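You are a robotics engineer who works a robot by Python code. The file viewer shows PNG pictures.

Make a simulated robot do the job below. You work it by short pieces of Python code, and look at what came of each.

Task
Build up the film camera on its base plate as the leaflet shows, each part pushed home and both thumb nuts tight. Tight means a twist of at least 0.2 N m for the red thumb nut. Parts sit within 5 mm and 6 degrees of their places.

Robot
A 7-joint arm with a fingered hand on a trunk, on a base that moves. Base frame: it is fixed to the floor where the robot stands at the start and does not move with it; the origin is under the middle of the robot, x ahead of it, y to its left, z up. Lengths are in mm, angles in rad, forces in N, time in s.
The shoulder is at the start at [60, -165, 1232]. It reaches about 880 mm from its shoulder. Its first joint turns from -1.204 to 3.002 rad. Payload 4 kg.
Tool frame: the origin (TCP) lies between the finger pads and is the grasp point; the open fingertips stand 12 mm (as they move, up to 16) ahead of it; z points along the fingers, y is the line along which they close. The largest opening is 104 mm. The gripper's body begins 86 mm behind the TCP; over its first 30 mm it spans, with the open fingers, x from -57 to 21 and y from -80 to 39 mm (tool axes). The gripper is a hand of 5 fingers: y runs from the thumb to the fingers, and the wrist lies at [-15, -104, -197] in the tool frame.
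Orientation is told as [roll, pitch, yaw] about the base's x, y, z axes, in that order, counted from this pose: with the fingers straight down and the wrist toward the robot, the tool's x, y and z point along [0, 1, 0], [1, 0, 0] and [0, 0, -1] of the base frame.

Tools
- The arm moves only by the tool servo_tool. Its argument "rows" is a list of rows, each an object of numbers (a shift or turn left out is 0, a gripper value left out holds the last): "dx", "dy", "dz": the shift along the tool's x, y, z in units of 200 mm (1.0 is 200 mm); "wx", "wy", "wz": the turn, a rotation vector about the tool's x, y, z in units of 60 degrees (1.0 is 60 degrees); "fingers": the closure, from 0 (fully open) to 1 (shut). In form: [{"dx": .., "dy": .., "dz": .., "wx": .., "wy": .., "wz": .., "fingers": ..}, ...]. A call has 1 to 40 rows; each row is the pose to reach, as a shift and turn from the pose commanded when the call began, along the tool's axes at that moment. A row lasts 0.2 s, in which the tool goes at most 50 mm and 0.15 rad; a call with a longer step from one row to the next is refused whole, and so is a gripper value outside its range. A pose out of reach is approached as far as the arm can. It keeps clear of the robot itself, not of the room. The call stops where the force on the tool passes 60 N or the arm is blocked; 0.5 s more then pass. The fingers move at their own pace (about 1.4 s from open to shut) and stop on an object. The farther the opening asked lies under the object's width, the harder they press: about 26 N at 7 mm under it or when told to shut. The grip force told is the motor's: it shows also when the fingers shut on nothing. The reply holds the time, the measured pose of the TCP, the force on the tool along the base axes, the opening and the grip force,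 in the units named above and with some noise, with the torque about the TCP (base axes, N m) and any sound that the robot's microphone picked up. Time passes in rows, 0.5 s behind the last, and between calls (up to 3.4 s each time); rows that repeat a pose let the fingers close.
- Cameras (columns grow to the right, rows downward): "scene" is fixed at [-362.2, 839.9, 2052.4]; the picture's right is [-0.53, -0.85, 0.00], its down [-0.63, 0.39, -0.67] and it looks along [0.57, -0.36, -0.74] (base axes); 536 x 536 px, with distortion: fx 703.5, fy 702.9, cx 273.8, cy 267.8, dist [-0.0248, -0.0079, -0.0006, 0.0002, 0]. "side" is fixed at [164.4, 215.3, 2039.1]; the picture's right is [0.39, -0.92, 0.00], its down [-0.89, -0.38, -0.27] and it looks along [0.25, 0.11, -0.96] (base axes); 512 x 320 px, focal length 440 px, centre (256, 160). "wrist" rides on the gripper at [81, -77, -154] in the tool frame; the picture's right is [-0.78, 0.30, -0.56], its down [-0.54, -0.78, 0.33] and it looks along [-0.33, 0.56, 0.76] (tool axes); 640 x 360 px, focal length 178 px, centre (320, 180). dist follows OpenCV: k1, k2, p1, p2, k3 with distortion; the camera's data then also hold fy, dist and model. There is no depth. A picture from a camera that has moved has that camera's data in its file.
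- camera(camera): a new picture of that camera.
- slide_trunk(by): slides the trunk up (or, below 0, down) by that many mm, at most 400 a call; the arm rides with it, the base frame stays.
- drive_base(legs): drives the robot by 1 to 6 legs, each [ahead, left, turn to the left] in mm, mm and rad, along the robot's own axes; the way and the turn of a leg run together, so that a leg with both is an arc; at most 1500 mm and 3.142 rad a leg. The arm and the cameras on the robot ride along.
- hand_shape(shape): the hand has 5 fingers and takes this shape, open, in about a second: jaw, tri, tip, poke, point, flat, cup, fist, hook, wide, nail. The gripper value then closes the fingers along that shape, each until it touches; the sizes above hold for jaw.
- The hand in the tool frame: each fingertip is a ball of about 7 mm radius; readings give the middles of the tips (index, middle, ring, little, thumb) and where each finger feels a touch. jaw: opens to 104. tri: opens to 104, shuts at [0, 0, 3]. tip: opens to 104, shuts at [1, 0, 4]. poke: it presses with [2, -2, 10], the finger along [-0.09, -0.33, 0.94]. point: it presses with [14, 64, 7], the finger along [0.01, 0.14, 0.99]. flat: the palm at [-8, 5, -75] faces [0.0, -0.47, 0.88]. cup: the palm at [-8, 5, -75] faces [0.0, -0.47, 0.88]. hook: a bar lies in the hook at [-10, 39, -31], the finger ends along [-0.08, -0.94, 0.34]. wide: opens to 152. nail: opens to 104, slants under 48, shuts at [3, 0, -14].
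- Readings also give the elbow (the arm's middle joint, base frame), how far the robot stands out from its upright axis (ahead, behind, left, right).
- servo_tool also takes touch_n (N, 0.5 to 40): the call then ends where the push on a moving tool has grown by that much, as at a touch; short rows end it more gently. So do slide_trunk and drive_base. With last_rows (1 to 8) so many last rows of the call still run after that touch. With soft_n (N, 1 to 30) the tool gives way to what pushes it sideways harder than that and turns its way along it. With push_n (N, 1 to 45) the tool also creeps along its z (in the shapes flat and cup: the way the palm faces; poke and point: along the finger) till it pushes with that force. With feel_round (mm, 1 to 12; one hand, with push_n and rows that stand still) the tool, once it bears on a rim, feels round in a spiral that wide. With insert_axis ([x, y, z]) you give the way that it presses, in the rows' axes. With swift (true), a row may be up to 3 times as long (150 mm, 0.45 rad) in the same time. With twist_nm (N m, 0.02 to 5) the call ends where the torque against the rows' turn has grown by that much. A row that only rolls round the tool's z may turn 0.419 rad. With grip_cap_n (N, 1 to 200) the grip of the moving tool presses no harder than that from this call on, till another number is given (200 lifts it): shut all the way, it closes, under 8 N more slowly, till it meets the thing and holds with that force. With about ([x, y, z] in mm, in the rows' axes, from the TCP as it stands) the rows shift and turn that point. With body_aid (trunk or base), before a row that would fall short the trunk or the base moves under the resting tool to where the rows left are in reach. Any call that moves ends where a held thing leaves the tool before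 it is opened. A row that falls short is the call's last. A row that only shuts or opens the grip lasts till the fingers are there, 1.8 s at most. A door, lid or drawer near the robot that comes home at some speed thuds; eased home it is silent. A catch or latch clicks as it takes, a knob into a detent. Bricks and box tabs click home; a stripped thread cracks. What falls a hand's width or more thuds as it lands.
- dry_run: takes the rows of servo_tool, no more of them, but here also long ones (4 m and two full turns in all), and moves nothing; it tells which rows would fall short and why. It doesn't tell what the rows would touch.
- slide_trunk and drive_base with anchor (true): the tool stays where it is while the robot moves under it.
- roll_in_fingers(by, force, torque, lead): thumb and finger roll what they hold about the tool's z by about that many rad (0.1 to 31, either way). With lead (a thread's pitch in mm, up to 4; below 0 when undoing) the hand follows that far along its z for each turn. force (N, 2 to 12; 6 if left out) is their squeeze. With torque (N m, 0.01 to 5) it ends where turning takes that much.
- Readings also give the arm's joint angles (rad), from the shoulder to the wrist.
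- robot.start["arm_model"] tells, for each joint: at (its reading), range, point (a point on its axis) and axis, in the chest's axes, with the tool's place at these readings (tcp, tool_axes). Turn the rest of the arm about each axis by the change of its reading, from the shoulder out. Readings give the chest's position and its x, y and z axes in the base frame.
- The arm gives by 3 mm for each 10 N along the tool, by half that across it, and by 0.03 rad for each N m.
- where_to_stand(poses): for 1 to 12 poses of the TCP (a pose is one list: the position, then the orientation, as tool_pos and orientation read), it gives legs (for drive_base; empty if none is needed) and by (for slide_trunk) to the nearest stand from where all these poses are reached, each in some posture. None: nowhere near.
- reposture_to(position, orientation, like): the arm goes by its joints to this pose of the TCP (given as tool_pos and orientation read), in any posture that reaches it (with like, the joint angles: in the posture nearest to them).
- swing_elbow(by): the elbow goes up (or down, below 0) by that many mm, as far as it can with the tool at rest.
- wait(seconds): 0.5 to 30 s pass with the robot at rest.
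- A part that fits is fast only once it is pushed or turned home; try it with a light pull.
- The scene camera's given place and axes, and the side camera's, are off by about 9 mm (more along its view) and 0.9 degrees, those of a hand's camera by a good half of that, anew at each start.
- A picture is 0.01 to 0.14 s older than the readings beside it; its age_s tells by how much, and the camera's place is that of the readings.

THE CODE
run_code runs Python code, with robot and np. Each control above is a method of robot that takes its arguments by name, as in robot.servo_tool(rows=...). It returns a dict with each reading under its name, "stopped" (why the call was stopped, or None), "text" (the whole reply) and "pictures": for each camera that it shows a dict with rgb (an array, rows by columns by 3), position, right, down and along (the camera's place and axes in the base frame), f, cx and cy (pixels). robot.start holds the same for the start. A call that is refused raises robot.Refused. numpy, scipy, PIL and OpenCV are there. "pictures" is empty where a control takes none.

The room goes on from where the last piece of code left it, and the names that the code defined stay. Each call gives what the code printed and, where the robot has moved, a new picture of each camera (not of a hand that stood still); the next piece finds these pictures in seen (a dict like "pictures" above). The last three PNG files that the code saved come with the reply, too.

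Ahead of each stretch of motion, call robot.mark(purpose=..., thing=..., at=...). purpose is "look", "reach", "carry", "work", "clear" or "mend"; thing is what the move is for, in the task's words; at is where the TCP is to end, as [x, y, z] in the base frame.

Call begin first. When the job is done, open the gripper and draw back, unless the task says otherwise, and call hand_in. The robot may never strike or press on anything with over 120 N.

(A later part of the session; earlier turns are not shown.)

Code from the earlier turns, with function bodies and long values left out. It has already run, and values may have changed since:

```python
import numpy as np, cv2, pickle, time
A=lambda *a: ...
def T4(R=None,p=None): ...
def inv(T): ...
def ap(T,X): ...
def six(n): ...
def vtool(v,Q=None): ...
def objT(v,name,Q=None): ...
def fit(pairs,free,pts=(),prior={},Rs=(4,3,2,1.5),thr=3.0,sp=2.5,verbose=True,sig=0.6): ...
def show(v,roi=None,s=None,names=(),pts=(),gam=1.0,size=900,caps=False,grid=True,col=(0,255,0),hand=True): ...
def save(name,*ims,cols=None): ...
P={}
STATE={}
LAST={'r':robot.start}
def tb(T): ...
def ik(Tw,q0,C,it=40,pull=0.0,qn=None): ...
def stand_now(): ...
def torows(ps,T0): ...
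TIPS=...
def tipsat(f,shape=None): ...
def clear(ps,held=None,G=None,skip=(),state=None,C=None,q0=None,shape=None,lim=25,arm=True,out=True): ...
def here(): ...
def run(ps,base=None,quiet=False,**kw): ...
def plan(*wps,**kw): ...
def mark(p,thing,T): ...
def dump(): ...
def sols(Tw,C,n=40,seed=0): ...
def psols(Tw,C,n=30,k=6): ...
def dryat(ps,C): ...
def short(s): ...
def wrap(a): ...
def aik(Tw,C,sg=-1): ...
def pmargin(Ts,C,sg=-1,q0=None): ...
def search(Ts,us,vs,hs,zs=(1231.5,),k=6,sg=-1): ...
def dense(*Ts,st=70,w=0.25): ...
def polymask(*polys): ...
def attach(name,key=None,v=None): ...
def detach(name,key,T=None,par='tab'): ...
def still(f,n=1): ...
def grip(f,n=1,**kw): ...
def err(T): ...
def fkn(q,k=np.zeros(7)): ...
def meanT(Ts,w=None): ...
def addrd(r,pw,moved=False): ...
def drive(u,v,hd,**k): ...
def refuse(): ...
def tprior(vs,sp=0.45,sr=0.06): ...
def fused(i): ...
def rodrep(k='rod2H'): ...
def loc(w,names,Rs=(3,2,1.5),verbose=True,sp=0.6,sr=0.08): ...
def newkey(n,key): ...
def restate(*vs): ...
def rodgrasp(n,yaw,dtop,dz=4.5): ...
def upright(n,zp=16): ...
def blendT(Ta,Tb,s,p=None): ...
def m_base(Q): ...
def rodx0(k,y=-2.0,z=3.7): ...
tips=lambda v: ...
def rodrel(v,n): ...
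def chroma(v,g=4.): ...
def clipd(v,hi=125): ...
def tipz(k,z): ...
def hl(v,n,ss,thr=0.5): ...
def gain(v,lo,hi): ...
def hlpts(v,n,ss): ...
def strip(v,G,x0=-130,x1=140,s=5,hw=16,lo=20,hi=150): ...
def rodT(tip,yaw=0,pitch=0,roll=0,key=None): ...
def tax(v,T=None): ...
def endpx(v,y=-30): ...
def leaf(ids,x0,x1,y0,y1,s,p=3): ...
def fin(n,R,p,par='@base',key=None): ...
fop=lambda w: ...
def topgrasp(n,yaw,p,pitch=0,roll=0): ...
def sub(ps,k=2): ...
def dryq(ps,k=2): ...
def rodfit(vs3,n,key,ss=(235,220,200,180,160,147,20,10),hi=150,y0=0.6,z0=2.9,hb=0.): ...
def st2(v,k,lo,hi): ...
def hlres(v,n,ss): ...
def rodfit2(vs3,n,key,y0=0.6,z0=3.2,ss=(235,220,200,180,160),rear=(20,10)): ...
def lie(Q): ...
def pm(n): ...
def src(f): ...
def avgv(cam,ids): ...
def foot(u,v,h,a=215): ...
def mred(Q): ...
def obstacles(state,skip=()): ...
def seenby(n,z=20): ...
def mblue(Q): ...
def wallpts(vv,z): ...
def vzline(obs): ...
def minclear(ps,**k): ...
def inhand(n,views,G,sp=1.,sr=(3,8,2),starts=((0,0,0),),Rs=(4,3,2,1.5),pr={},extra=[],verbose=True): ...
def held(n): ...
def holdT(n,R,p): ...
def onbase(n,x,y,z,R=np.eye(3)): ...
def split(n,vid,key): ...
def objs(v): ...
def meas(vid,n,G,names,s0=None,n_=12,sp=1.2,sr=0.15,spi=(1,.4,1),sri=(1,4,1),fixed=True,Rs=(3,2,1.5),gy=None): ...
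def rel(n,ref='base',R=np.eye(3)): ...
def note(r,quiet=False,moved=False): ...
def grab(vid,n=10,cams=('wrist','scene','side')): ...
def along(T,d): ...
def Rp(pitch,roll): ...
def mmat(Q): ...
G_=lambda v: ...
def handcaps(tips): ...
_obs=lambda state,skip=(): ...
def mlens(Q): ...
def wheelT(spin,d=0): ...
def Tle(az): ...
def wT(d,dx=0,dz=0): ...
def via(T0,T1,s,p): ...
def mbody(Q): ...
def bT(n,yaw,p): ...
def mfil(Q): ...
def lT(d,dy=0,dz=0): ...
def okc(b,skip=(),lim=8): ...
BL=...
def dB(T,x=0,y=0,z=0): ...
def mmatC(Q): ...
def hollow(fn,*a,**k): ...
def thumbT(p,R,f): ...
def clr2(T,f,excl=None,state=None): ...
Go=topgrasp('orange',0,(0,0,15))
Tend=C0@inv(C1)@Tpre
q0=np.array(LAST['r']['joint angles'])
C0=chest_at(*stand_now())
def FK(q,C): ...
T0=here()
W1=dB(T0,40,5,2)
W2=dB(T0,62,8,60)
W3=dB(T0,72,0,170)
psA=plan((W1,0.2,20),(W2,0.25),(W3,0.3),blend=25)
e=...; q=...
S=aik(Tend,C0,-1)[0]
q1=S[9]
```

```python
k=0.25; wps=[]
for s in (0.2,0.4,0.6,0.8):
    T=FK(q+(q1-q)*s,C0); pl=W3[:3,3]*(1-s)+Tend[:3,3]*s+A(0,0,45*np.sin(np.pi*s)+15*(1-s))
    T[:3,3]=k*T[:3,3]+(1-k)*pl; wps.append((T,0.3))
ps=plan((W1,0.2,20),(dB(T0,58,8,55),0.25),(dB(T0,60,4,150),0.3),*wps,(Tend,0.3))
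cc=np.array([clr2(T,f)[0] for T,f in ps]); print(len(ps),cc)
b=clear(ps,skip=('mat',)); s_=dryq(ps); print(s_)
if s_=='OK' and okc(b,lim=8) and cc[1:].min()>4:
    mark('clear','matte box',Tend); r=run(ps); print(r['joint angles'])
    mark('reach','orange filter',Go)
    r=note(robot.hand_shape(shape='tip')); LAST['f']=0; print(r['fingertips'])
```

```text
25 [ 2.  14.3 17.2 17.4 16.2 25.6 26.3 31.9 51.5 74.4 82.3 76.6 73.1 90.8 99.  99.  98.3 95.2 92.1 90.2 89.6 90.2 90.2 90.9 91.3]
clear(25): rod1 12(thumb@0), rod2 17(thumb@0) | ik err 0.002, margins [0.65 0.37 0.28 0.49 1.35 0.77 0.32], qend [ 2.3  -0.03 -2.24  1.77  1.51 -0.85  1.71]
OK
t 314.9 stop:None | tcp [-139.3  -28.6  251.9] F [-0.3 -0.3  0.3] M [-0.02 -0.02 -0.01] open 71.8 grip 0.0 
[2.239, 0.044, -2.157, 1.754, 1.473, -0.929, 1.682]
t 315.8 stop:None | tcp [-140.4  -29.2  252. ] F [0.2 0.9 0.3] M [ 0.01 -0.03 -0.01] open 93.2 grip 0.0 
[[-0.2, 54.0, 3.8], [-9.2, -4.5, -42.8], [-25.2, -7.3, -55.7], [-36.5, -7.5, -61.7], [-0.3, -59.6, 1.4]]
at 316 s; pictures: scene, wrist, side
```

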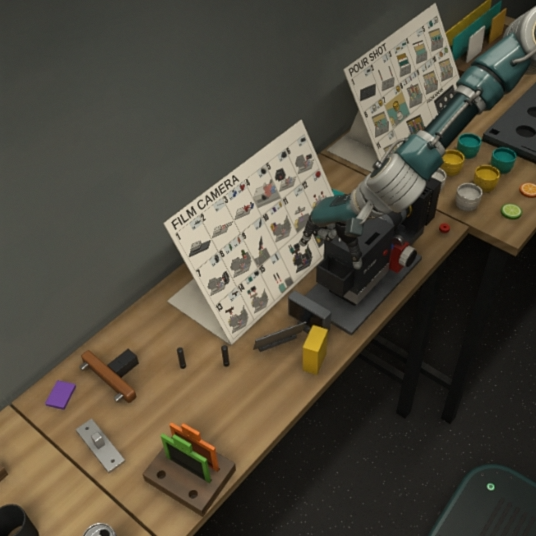

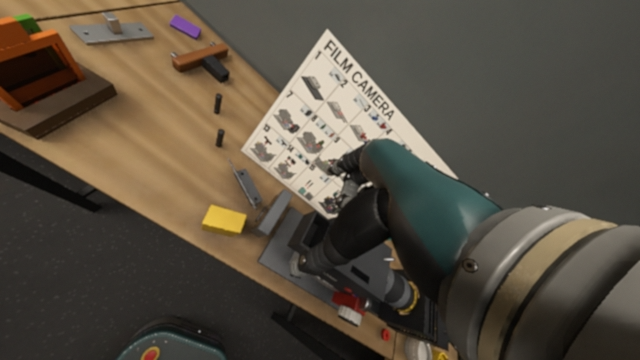

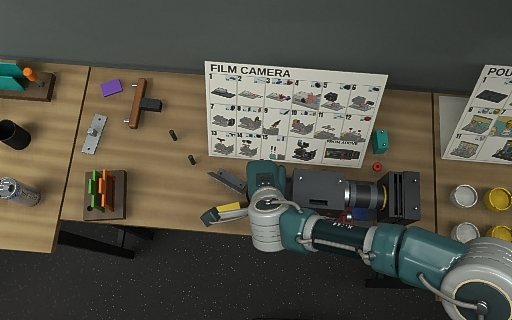

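```python
w,sc,si=grab('95',6); loc(w,BL+['mat','yel','ant1','ant2'])
TIPS['tip']=np.array([[[-0.2,58,3.8],[-9.2,-4.5,-42.8],[-25.2,-7.3,-55.7],[-36.5,-7.5,-61.7],[-0.3,-59.6,1.4]],[[1,7,4],[-9.2,-4.5,-42.8],[-25.2,-7.3,-55.7],[-36.5,-7.5,-61.7],[0,-8,3]]]) if isinstance(TIPS['tri'],np.ndarray) else (np.array([[-0.2,58,3.8],[-9.2,-4.5,-42.8],[-25.2,-7.3,-55.7],[-36.5,-7.5,-61.7],[-0.3,-59.6,1.4]]),np.array([[1,7,4],[-9.2,-4.5,-42.8],[-25.2,-7.3,-55.7],[-36.5,-7.5,-61.7],[0,-8,3.]]))
print(tipsat(0.5))
drive(-370,-535,92)
print(stand_now())
```

```text
loc [ 1.93  0.65 -0.44  0.02  0.05 -0.11]
[[  0.4   32.5    3.9 ]
 [ -9.2   -4.5  -42.8 ]
 [-25.2   -7.3  -55.7 ]
 [-36.5   -7.5  -61.7 ]
 [ -0.15 -33.8    2.2 ]]
t 322.7 stop:None | tcp [-523.7  -18.7  252.5] F [-0.1 -0.2 -0.5] M [0.   0.04 0.  ] open 97.1 grip 0.2 
stand [-372.3 -536.8   92.2 1265.6]
(np.float64(-372.32930933147264), np.float64(-536.8076050397752), np.float64(92.17163870828388), np.float64(1265.6))
at 323 s; pictures: scene, wrist, side
```

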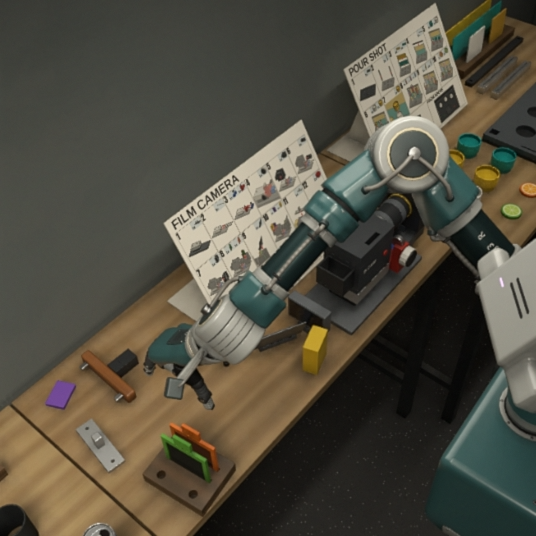

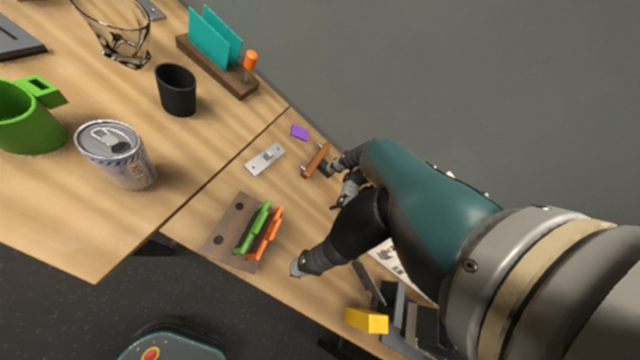

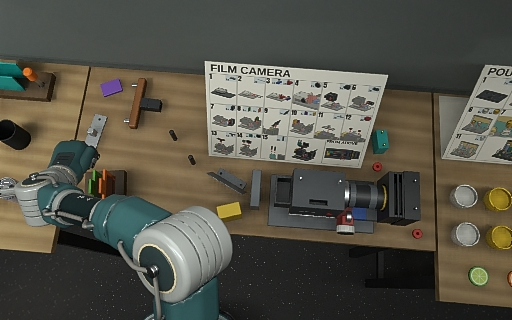

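```python
w,sc,si=grab('96',8); loc(w,['rack','orange','green','top','yel','pur'],sp=2,sr=.2)
Go=topgrasp('orange',0,(0,0,17))
ps=plan((dB(Go,0,0,14),fop(52)))
b=clear(ps)
if okc(b,lim=3):
    r=run(ps); print(r['fingertips'])
    w,sc,si=grab('97',10); loc(w,['rack','orange','green'],sp=1.5,sr=.15)
    print(np.round(ap(inv(objT(STATE,'orange'))@here(),np.array(r['fingertips'])),1))
    save('a.png',show(w,'orange',size=1000,names=['orange','green','rack']))
```

```text
loc [-0.26  1.65  0.86 -0.06  0.15 -0.  ]
clear(5): orange 8(idx@4), green 19(idx@4) | ik err 0.001, margins [0.75 0.36 0.3  0.75 1.42 1.09 1.07], qend [ 2.01 -0.04 -2.26  1.75  1.15 -0.91  1.93]
t 327.9 stop:None | tcp [-522.5  -24.8  135.8] F [-0.1 -0.7 -0.2] M [ 0.01 -0.    0.  ] open 57.4 grip 0.1 
[[-0.9, 35.2, 3.2], [-9.1, -4.9, -46.5], [-25.2, -7.3, -55.7], [-36.5, -7.5, -61.7], [0.5, -35.1, 3.3]]
loc [ 0.36  0.98 -0.98  0.01  0.   -0.06]
[[  0.2  34.3  29.4]
 [  8.4  -5.7  79.2]
 [ 24.5  -8.   88.4]
 [ 35.7  -8.1  94.5]
 [ -0.9 -36.   29.3]]
at 328 s; pictures: scene, wrist, side, a.png
```

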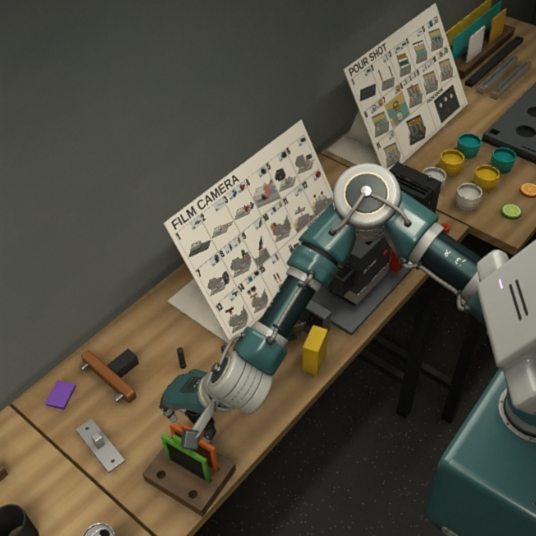

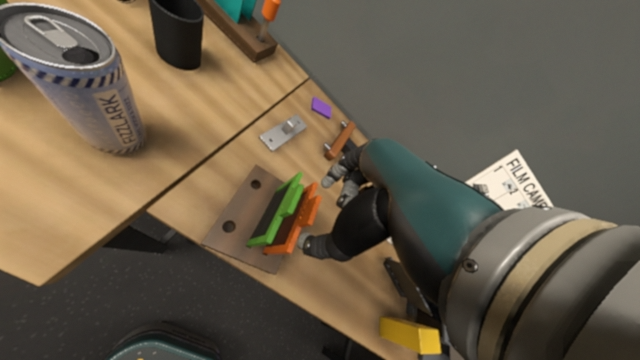

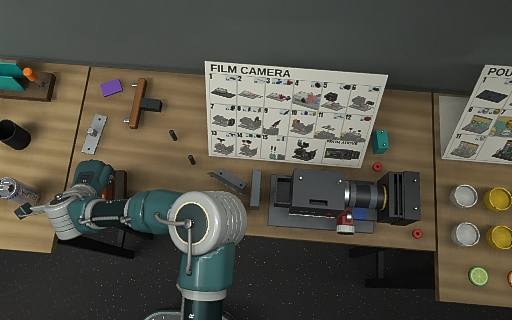

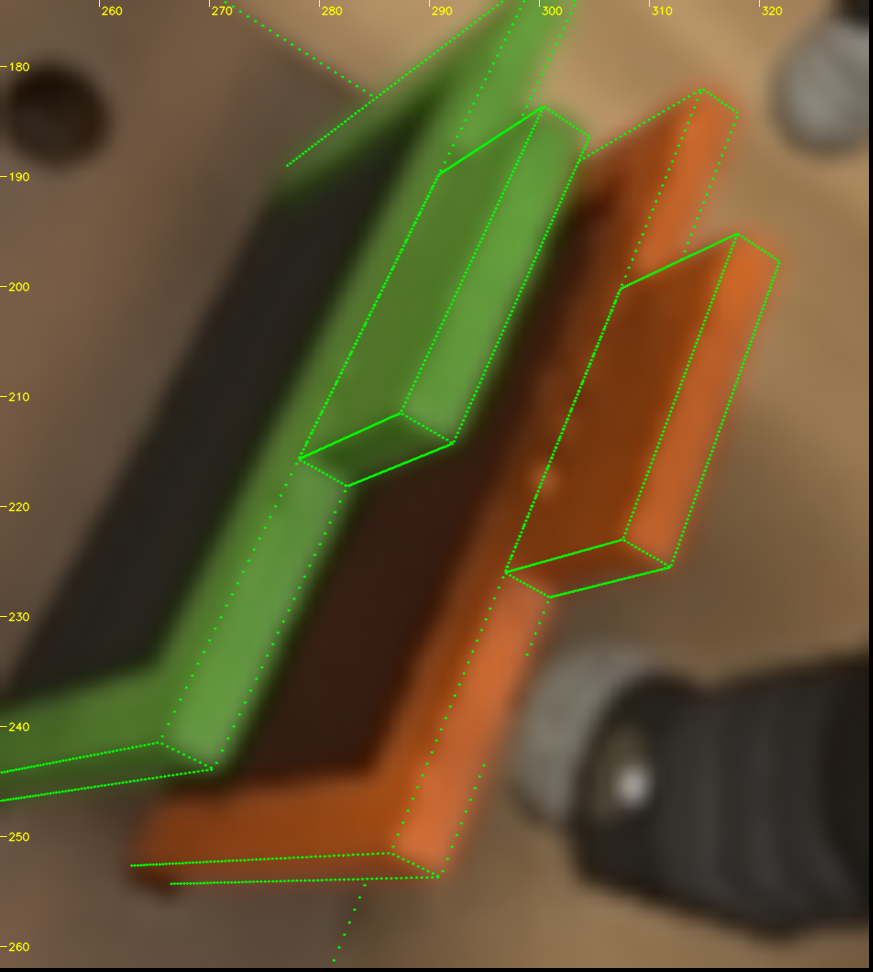

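```python
Go=topgrasp('orange',0,(0.1,0,17))
T0=here(); ps=[(blendT(T0,Go,s),fop(48)) for s in (0.35,0.7,0.92,1)]
r=run(ps,touch_n=3)
if r['stopped'] is None:
    r=grip(1,4,grip_cap_n=22); print(r['fingertips'])
    w,sc,si=grab('98',10); loc(w,['rack','green'],sp=1,sr=.1)
    save('a.png',show(w,'orange',size=900,names=['orange','green']))
```

```text
t 329.0 stop:None | tcp [-523.   -23.2  122. ] F [0.3 0.1 0.2] M [ 0.02 -0.01 -0.02] open 46.5 grip 0.1 
t 331.0 stop:None | tcp [-523.1  -23.9  121.9] F [0.6 0.4 0.8] M [ 0.02 -0.04 -0.03] open 31.1 grip 22.2 {'mean force': [-0.04, -0.08, 0.16], 'touch': [[1.2, 18.5, 3.7], None, None, None, [0.3, -17.0, 2.3]]}
[[0.8, 21.3, 5.5], [-8.6, -3.2, -57.4], [-24.2, -5.8, -64.9], [-36.0, -7.1, -69.0], [-0.7, -21.9, 2.2]]
loc [-0.4   0.93  0.06  0.02 -0.05 -0.04]
at 331 s; pictures: scene, wrist, side, a.png
```

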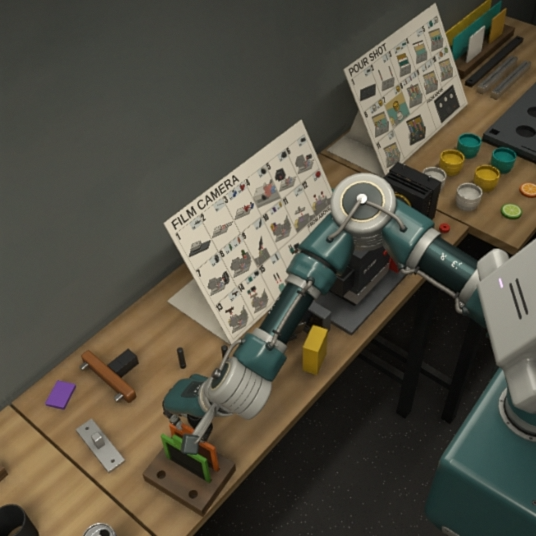

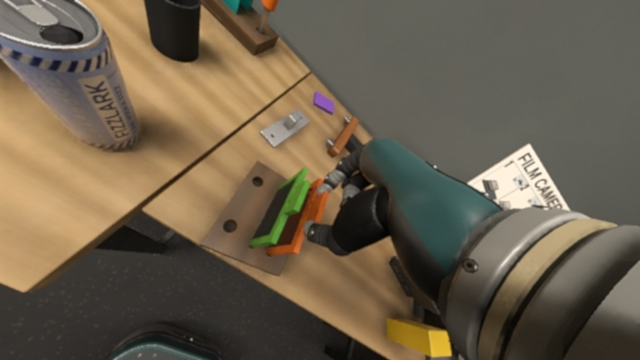

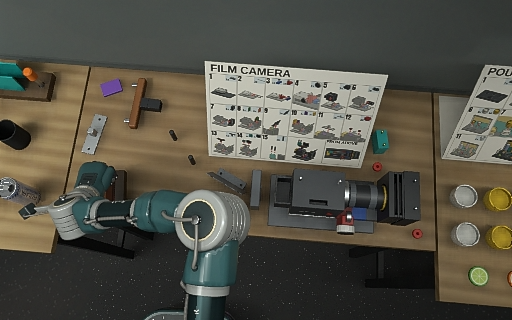

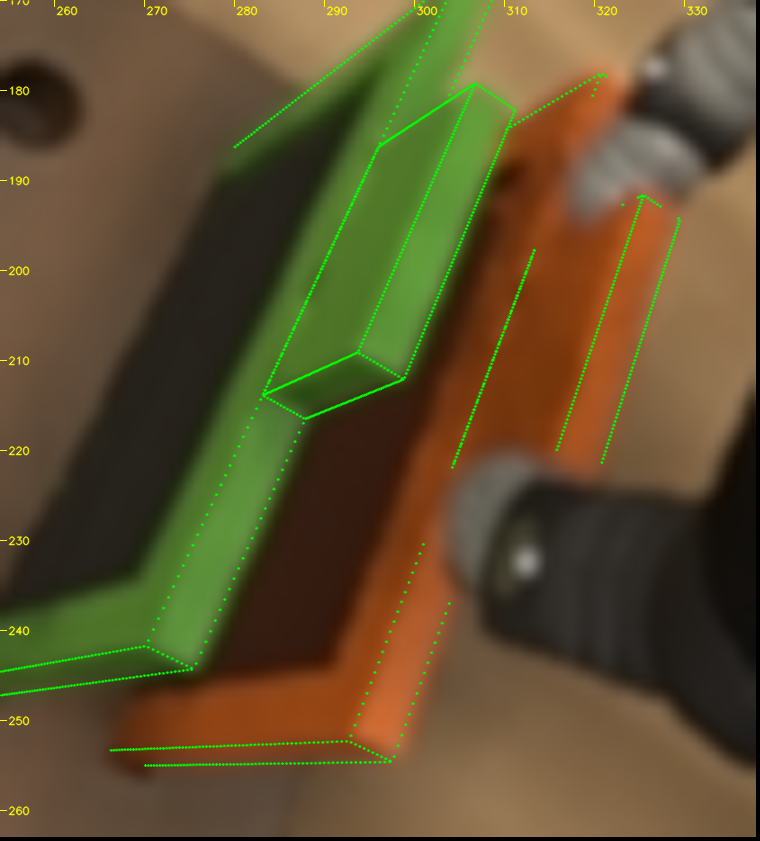

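```python
attach('orange'); restate(w); Gor=held('orange').copy(); print(np.round(Gor,2))
Mt=objT(STATE,'mat')
def matT(n,x,z,R=np.eye(3),y=0): return objT(STATE,'mat')@T4(R,(x,y,z))@inv(held(n))
T0=here(); Ta=matT('orange',15.25,143.6+95+9)
mark('carry','orange filter',matT('orange',15.25,143.6))
r=run([(dB(T0,0,0,z),None) for z in (2,6,11,16,21,26)],touch_n=4)
if r['stopped'] is None:
    T1=here()
    ps=plan((dB(T1,0,0,45),None),(via(T1,Ta,0.4,(-400,-22,280)),None),(via(T1,Ta,0.8,(-150,-12,338)),None),(via(T1,Ta,1,(140,-4,335)),None),(Ta,None,15))
    b=clear(ps,held='orange'); s_=dryq(ps); print(s_)
    if s_=='OK' and okc(b,lim=6):
        r=run(ps)
        w,sc,si=meas('99','orange',Gor,BL+['mat'],spi=(1,.5,1),sri=(1.5,5,2)); rel('orange','mat')
        save('a.png',show(G_(w),(230,130,400,300),s=6,names=['orange','mat']))
        save('b.png',show(sc,'orange',size=700,names=['orange','mat']),show(si,'orange',size=700,names=['orange','mat']))
```

```text
[[-1.    0.   -0.    0.34]
 [ 0.    1.   -0.   -0.39]
 [ 0.   -0.   -1.   16.02]
 [ 0.    0.    0.    1.  ]]
t 332.7 stop:None | tcp [-521.   -23.9  147.4] F [ 0.7  1.2 -0.1] M [-0.   -0.01  0.  ] open 31.1 grip 22.3 {'touch': [[0.8, 19.0, 4.5], None, None, None, [0.2, -17.0, 2.4]]}
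clear(23): mat* 9(HELD@22), rack* 22(HELD@0), green* 23(HELD@0) | ik err 0.001, margins [0.69 0.54 0.59 0.43 1.21 0.74 1.27], qend [ 2.21  1.47 -1.98  1.3   1.65 -1.17 -0.15]
OK
t 338.4 stop:None | tcp [172.6  -5.2 300.5] F [ 0.1  0.2 -0.4] M [0.   0.   0.04] open 30.9 grip 22.1 {'touch': [[1.9, 18.3, 4.2], None, None, None, [1.4, -17.4, 3.0]]}
loc [-1.17  1.57  0.36  0.27  0.15 -0.16] inhand [0.51 0.6  1.97 0.4  1.4  0.12]
orange in mat [ 12.46  -0.01 241.85] [-0.69  1.71 -0.11]
at 338 s; pictures: scene, wrist, side, a.png, b.png
```

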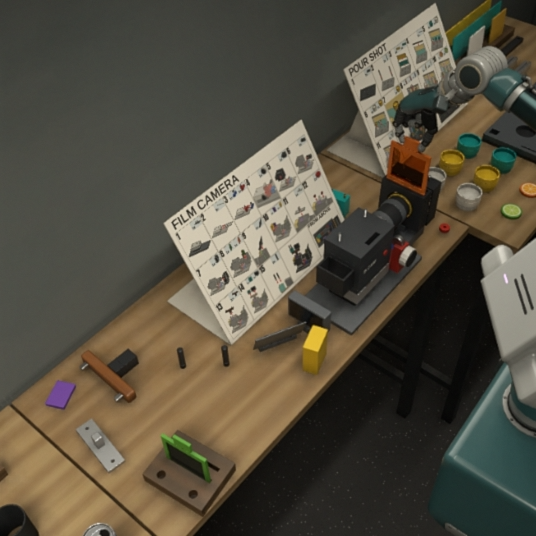

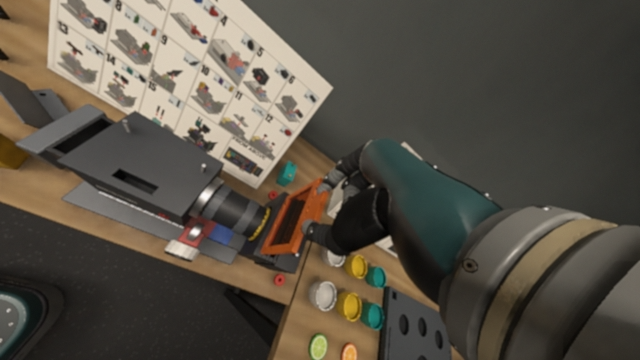

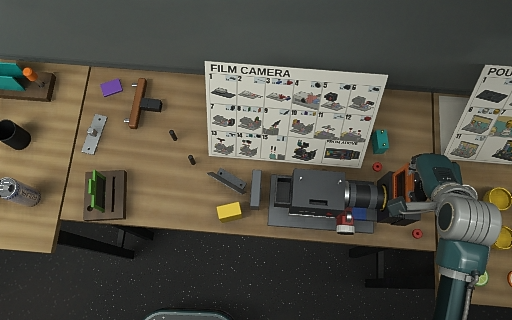

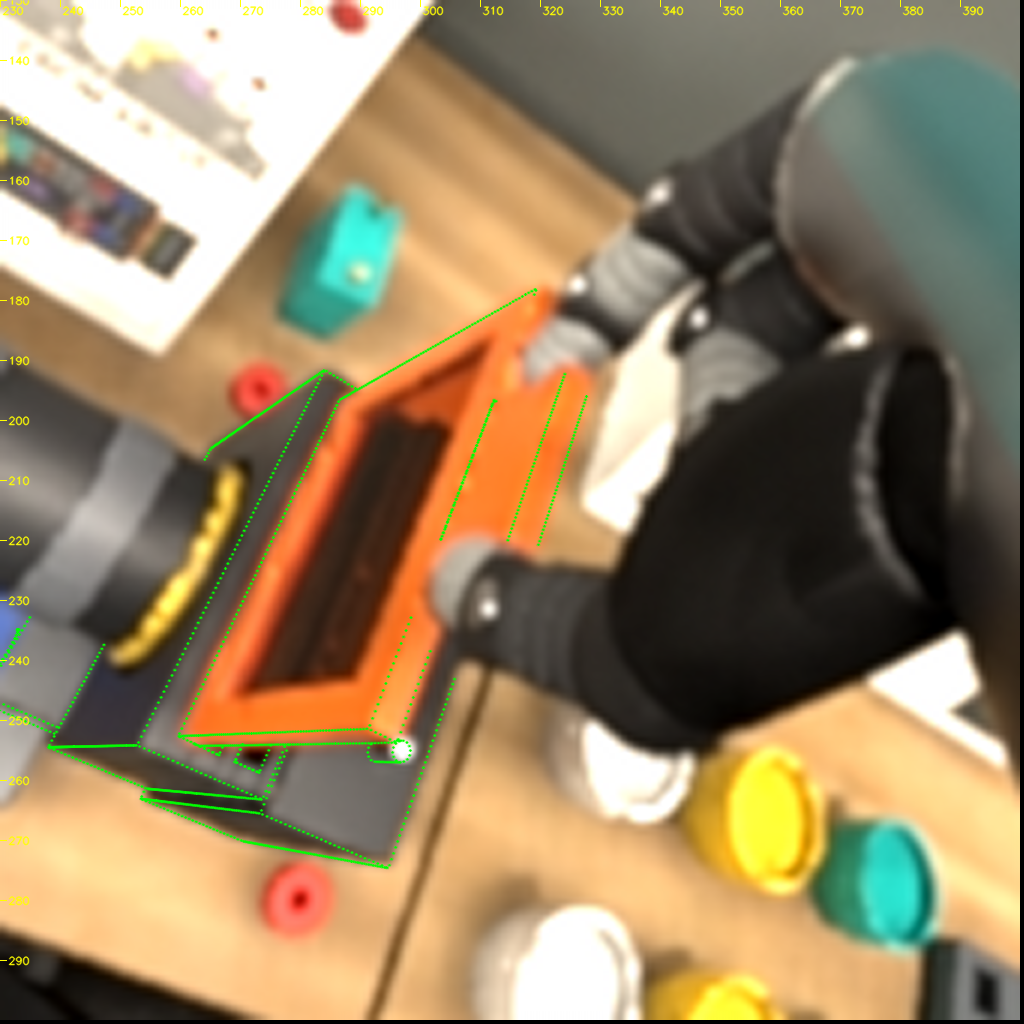

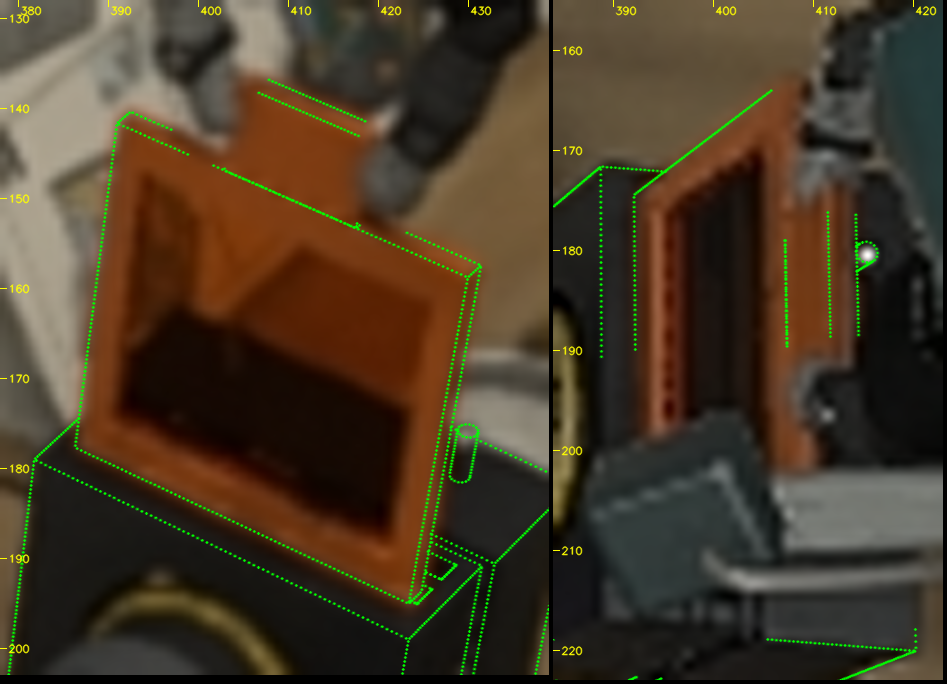

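```python
key=STATE['orange']; t=tprior([w],1.5,.2); pr=dict(t)
pr.update({k:(0,s) for k,s in zip(six(key),(0.7,.6,0.7,1.5,4,2))}); pr.update({'f.h':(97,4),'f.w':(P['f.w'],0.5),'f.t':(P['f.t'],0.3)})
for k in six(key): P[k]=0
P['f.h']=97
fit([(w,BL+['mat','orange']),(sc,['orange']),(si,['orange'])],list(pr),prior=pr,Rs=(3,2,1.5,1.2),sp=1.5,verbose=False)
print({k:(round(P[k],2),round(fit.sd[k],2)) for k in pr})
LAST['T']=vtool(w); D=rel('orange','mat'); print('bottom',ap(D,A(0,-46,-P['f.h'])),ap(D,A(0,46,-P['f.h'])))
save('a.png',show(gain(w,5,200),(245,170,335,275),s=10,names=['orange','mat']))
save('b.png',show(gain(sc,0,120),'orange',size=900,names=['orange','mat']),show(gain(si,0,120),'orange',size=900,names=['orange','mat']))
```

```text
{'t99.x': (-1.11, np.float64(0.11)), 't99.y': (1.59, np.float64(0.1)), 't99.z': (-0.0, np.float64(0.18)), 't99.rx': (0.32, np.float64(0.03)), 't99.ry': (0.14, np.float64(0.03)), 't99.rz': (-0.13, np.float64(0.02)), 'orangeH99.x': (1.01, np.float64(0.23)), 'orangeH99.y': (0.41, np.float64(0.33)), 'orangeH99.z': (0.63, np.float64(0.46)), 'orangeH99.rx': (0.07, np.float64(0.26)), 'orangeH99.ry': (0.88, np.float64(0.17)), 'orangeH99.rz': (0.23, np.float64(0.19)), 'f.h': (97.69, np.float64(0.62)), 'f.w': (93.12, np.float64(0.32)), 'f.t': (5.65, np.float64(0.19))}
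orange in mat [ 12.05  -0.09 243.55] [-0.41  1.19 -0.24]
bottom [  9.83 -46.78 146.22] [ 10.22  45.21 145.56]
at 338 s; pictures: a.png, b.png
```

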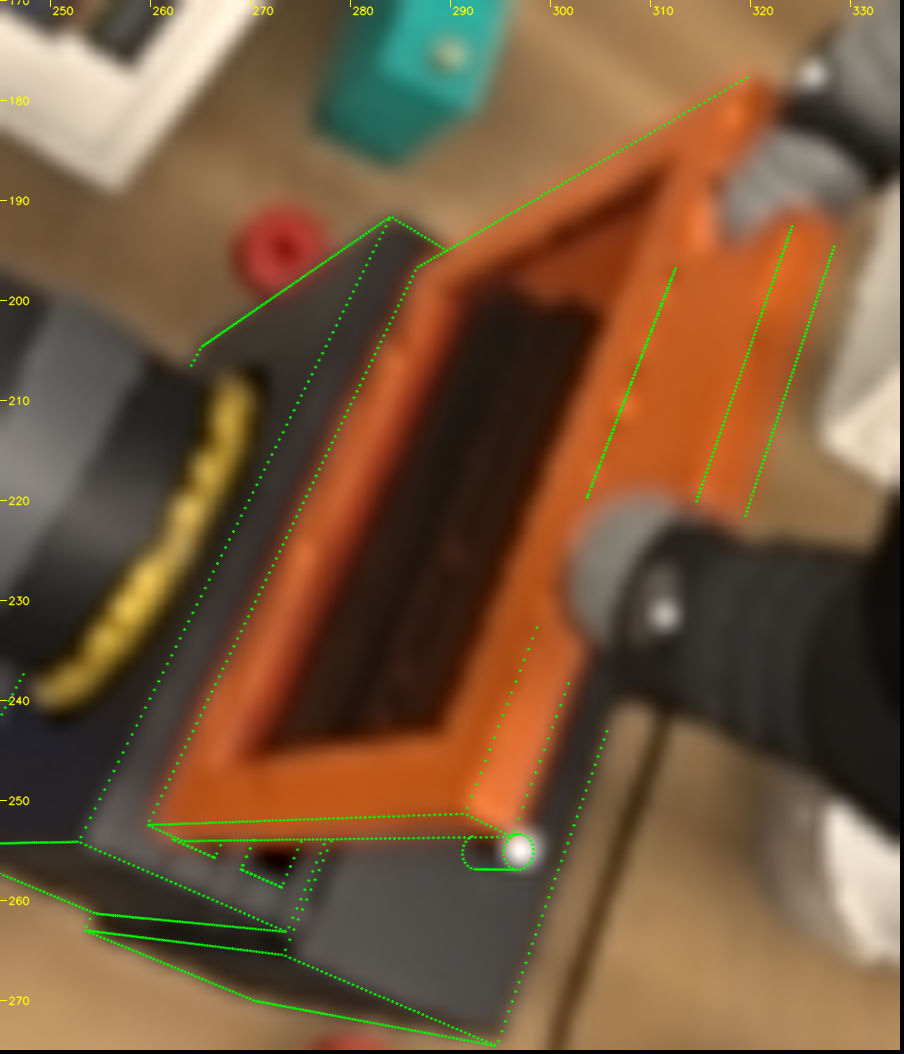

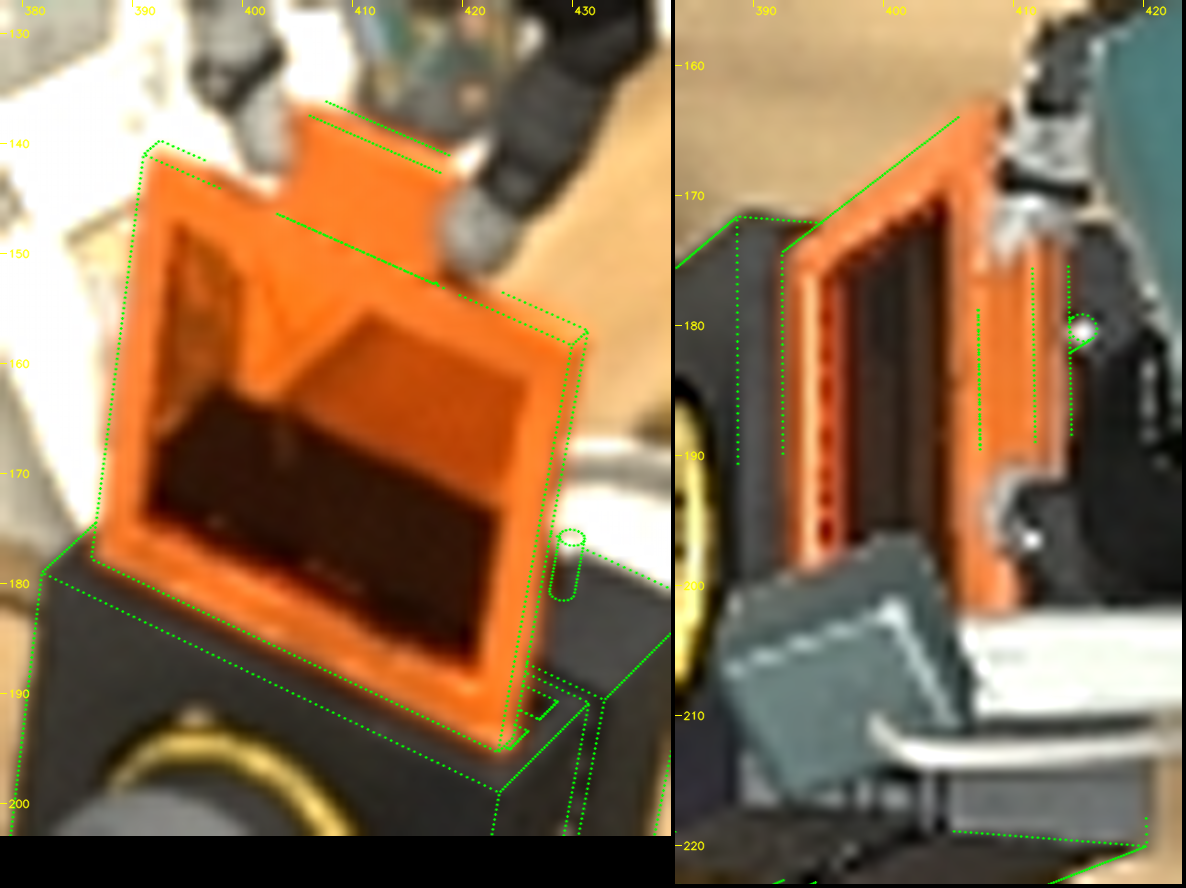

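```python
T0=here(); Ta=matT('orange',15.25,143.6+P['f.h']+2.5)
r=run([(blendT(T0,Ta,s),None) for s in (0.4,0.8,1)],touch_n=2)
Gor=held('orange').copy()
def fmeas(vid,n):
    w,sc,si=meas(vid,n,held(n).copy(),BL+['mat'],spi=(.4,.3,.4),sri=(.5,1,.7),Rs=(2,1.5,1.2),n_=16); D=rel(n,'mat'); print('bottom',ap(D,A(0,-46,-P['f.h'])),ap(D,A(0,46,-P['f.h'])))
    save('a.png',show(gain(w,5,200),(245,170,335,275),s=10,names=[n,'mat']))
    save('b.png',show(gain(sc,0,120),n,size=900,names=[n,'mat']),show(gain(si,0,120),n,size=900,names=[n,'mat']))
    return w,sc,si
w,sc,si=fmeas('100','orange')
```

```text
t 339.5 stop:None | tcp [178.1  -3.2 300.1] F [-0.4  0.1  0.2] M [ 0.02 -0.02  0.  ] open 30.8 grip 22.1 {'touch': [[2.2, 19.3, 5.4], None, None, None, [-0.2, -16.9, 1.6]]}
loc [-0.22  1.19 -0.82  0.25  0.09 -0.1 ] inhand [-0.7   0.18 -0.53  0.15 -0.22 -2.35]
orange in mat [ 16.68   0.21 244.42] [-0.11 -0.36  2.53]
bottom [ 19.32 -45.91 146.82] [ 15.27  46.   146.64]
at 340 s; pictures: scene, wrist, side, a.png, b.png
```

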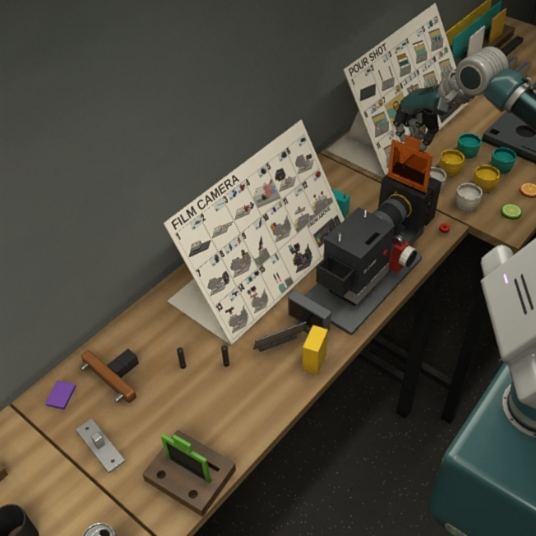

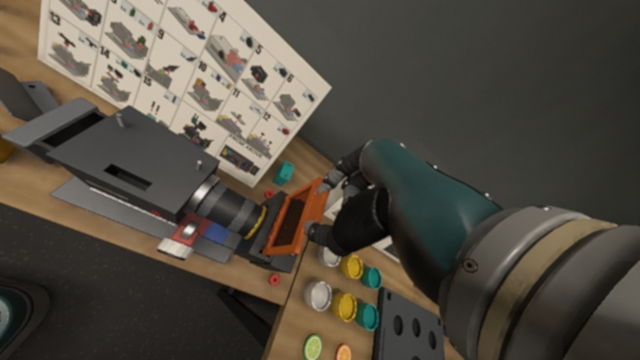

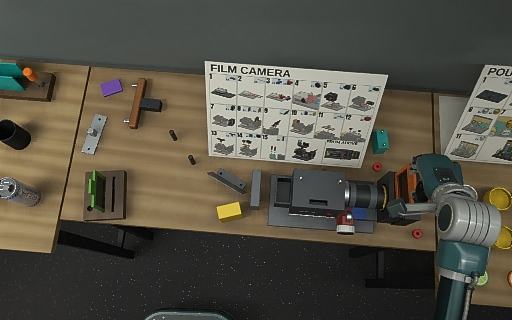

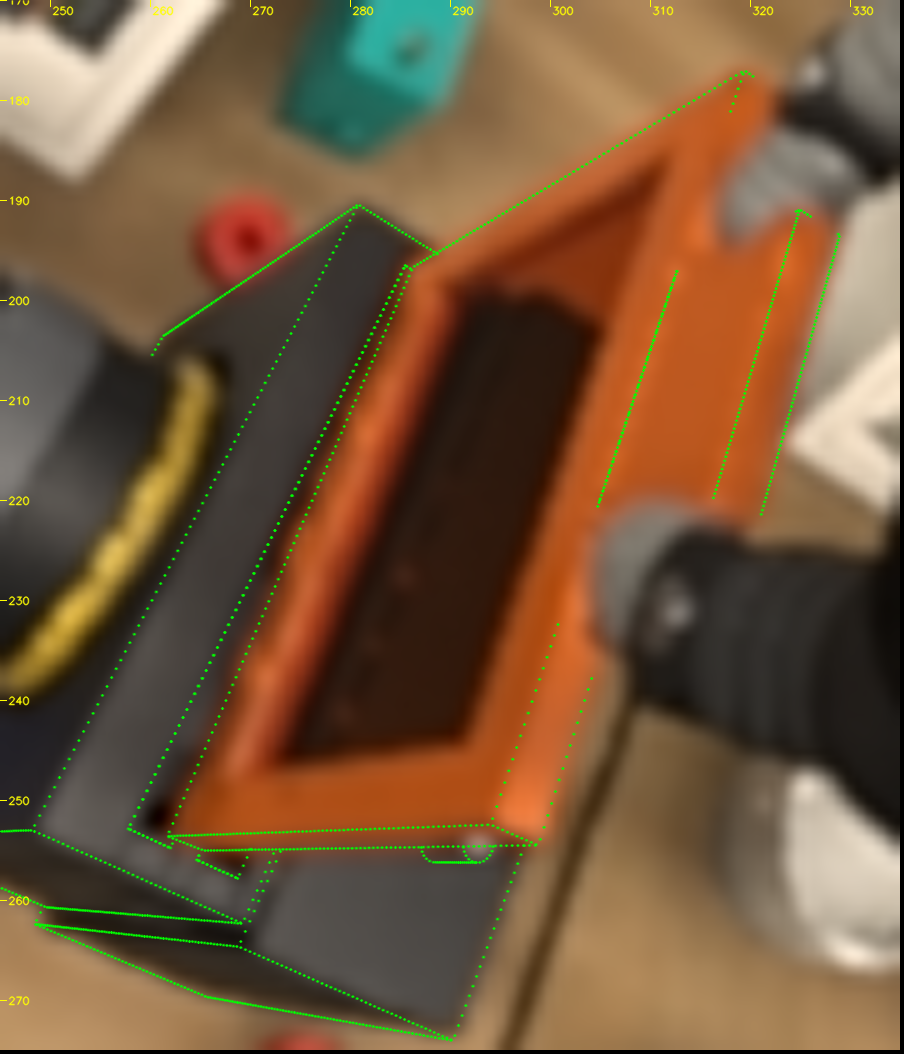

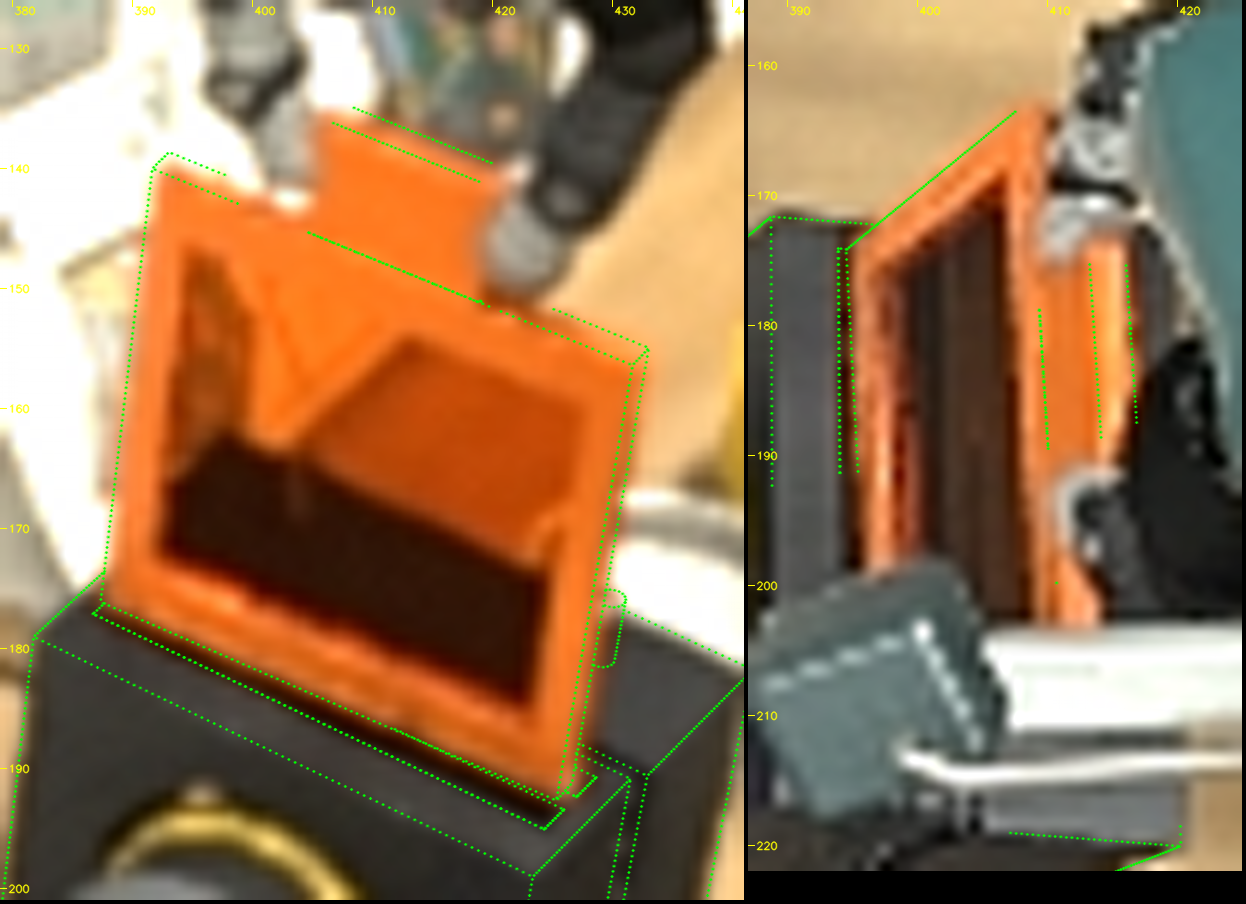

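```python
r=note(robot.wait(seconds=0.6)); print(r['fingertips'])
w,sc,si=fmeas('101','orange')
```

```text
t 340.1 stop:None | tcp [177.4  -3.2 300.9] F [-0.9  0.2  0.4] M [-0.03 -0.01  0.02] open 30.8 grip 22.1 {'mean force': [0.05, 0.06, -0.47], 'touch': [[2.0, 19.0, 4.4], None, None, None, [0.0, -17.0, 3.4]]}
[[2.5, 21.6, 4.2], [-9.1, -1.2, -59.5], [-25.1, -3.4, -65.4], [-36.9, -4.9, -70.5], [-0.3, -21.2, 2.3]]
loc [-0.1   0.87 -0.32  0.26  0.06 -0.14] inhand [ 0.04  0.07  0.09  0.02 -0.21  0.43]
orange in mat [ 16.84   0.41 243.9 ] [-0.01 -0.53  2.12]
bottom [ 19.45 -45.55 146.23] [ 16.05  46.39 146.2 ]
at 340 s; pictures: scene, wrist, side, a.png, b.png
```

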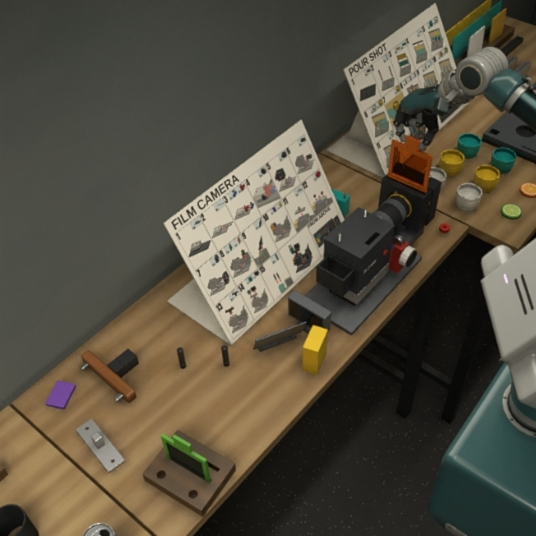

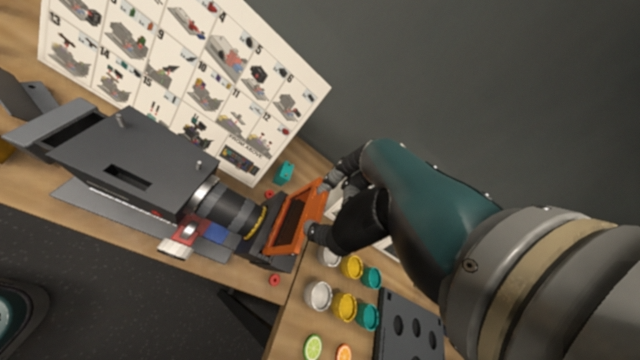

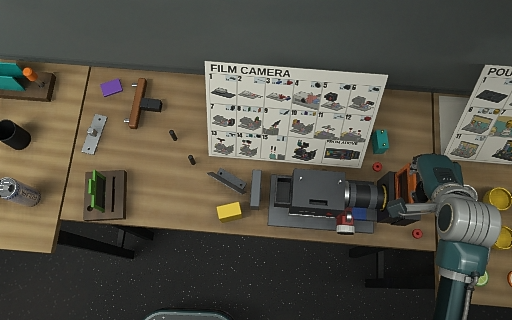

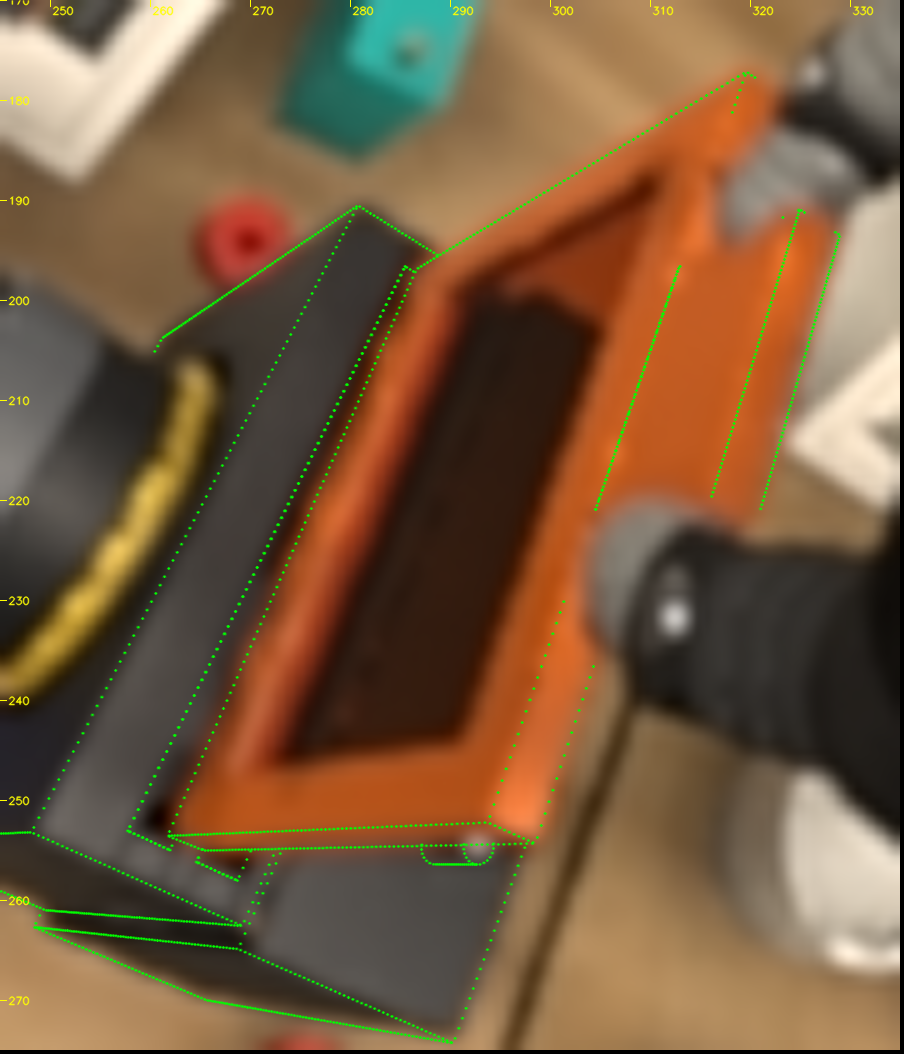

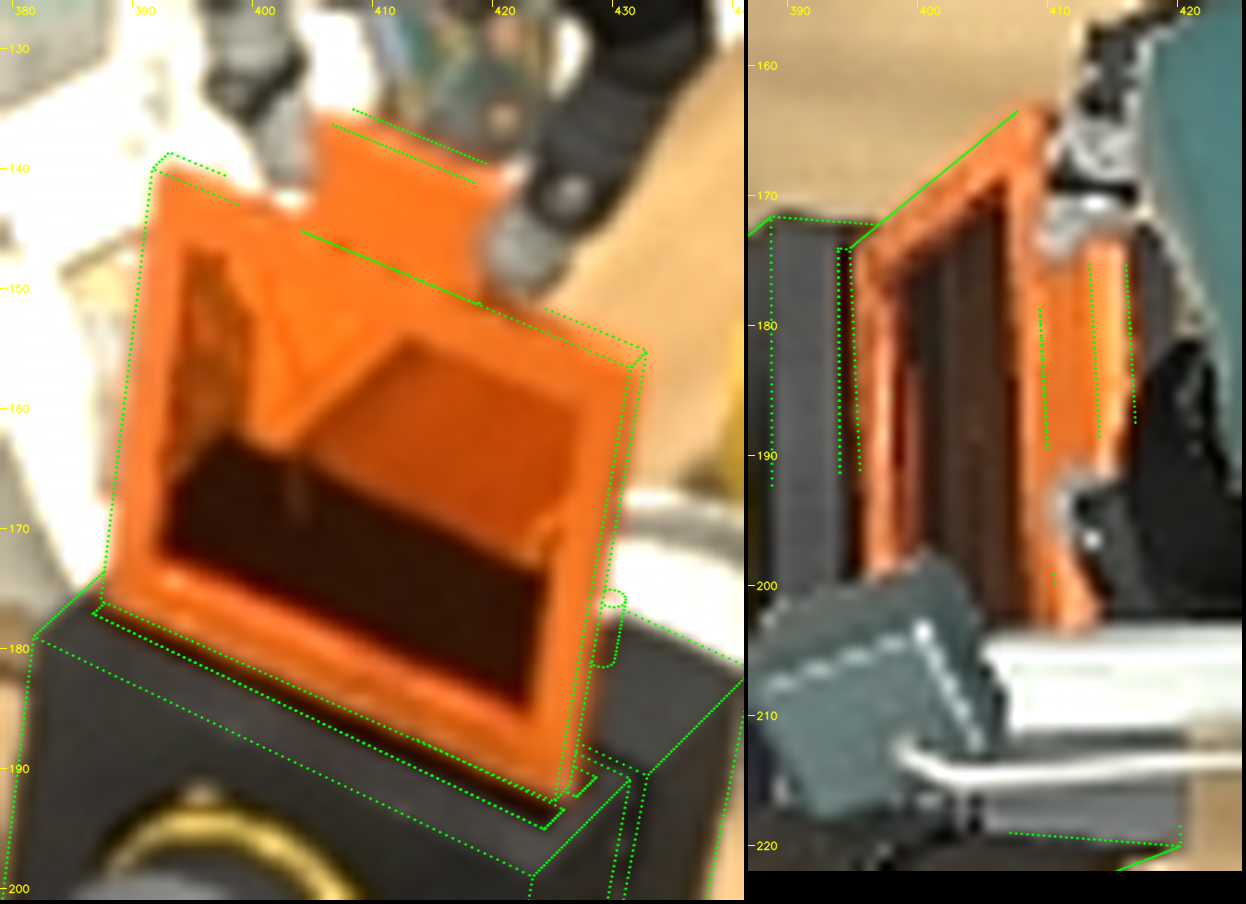

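```python
T0=here(); Ta=matT('orange',15.35,143.6+P['f.h']+2)
r=run([(blendT(T0,Ta,s),None) for s in (0.3,0.7,1,1)],touch_n=2)
w,sc,si=fmeas('102','orange')
```

```text
t 341.1 stop:None | tcp [176.9  -3.9 299.7] F [ 0.9  0.  -0.4] M [-0.01  0.01  0.01] open 30.9 grip 21.8 {'touch': [[1.9, 18.7, 3.9], None, None, None, [1.4, -16.6, 3.3]]}
loc [ 0.52  1.15 -0.63  0.26  0.06 -0.11] inhand [ 0.45  0.04  0.3   0.   -0.45  0.74]
orange in mat [ 15.39   0.44 243.17] [ 0.18 -0.42 -0.95]
bottom [ 15.34 -45.25 145.34] [ 16.87  46.73 145.64]
at 341 s; pictures: scene, wrist, side, a.png, b.png
```

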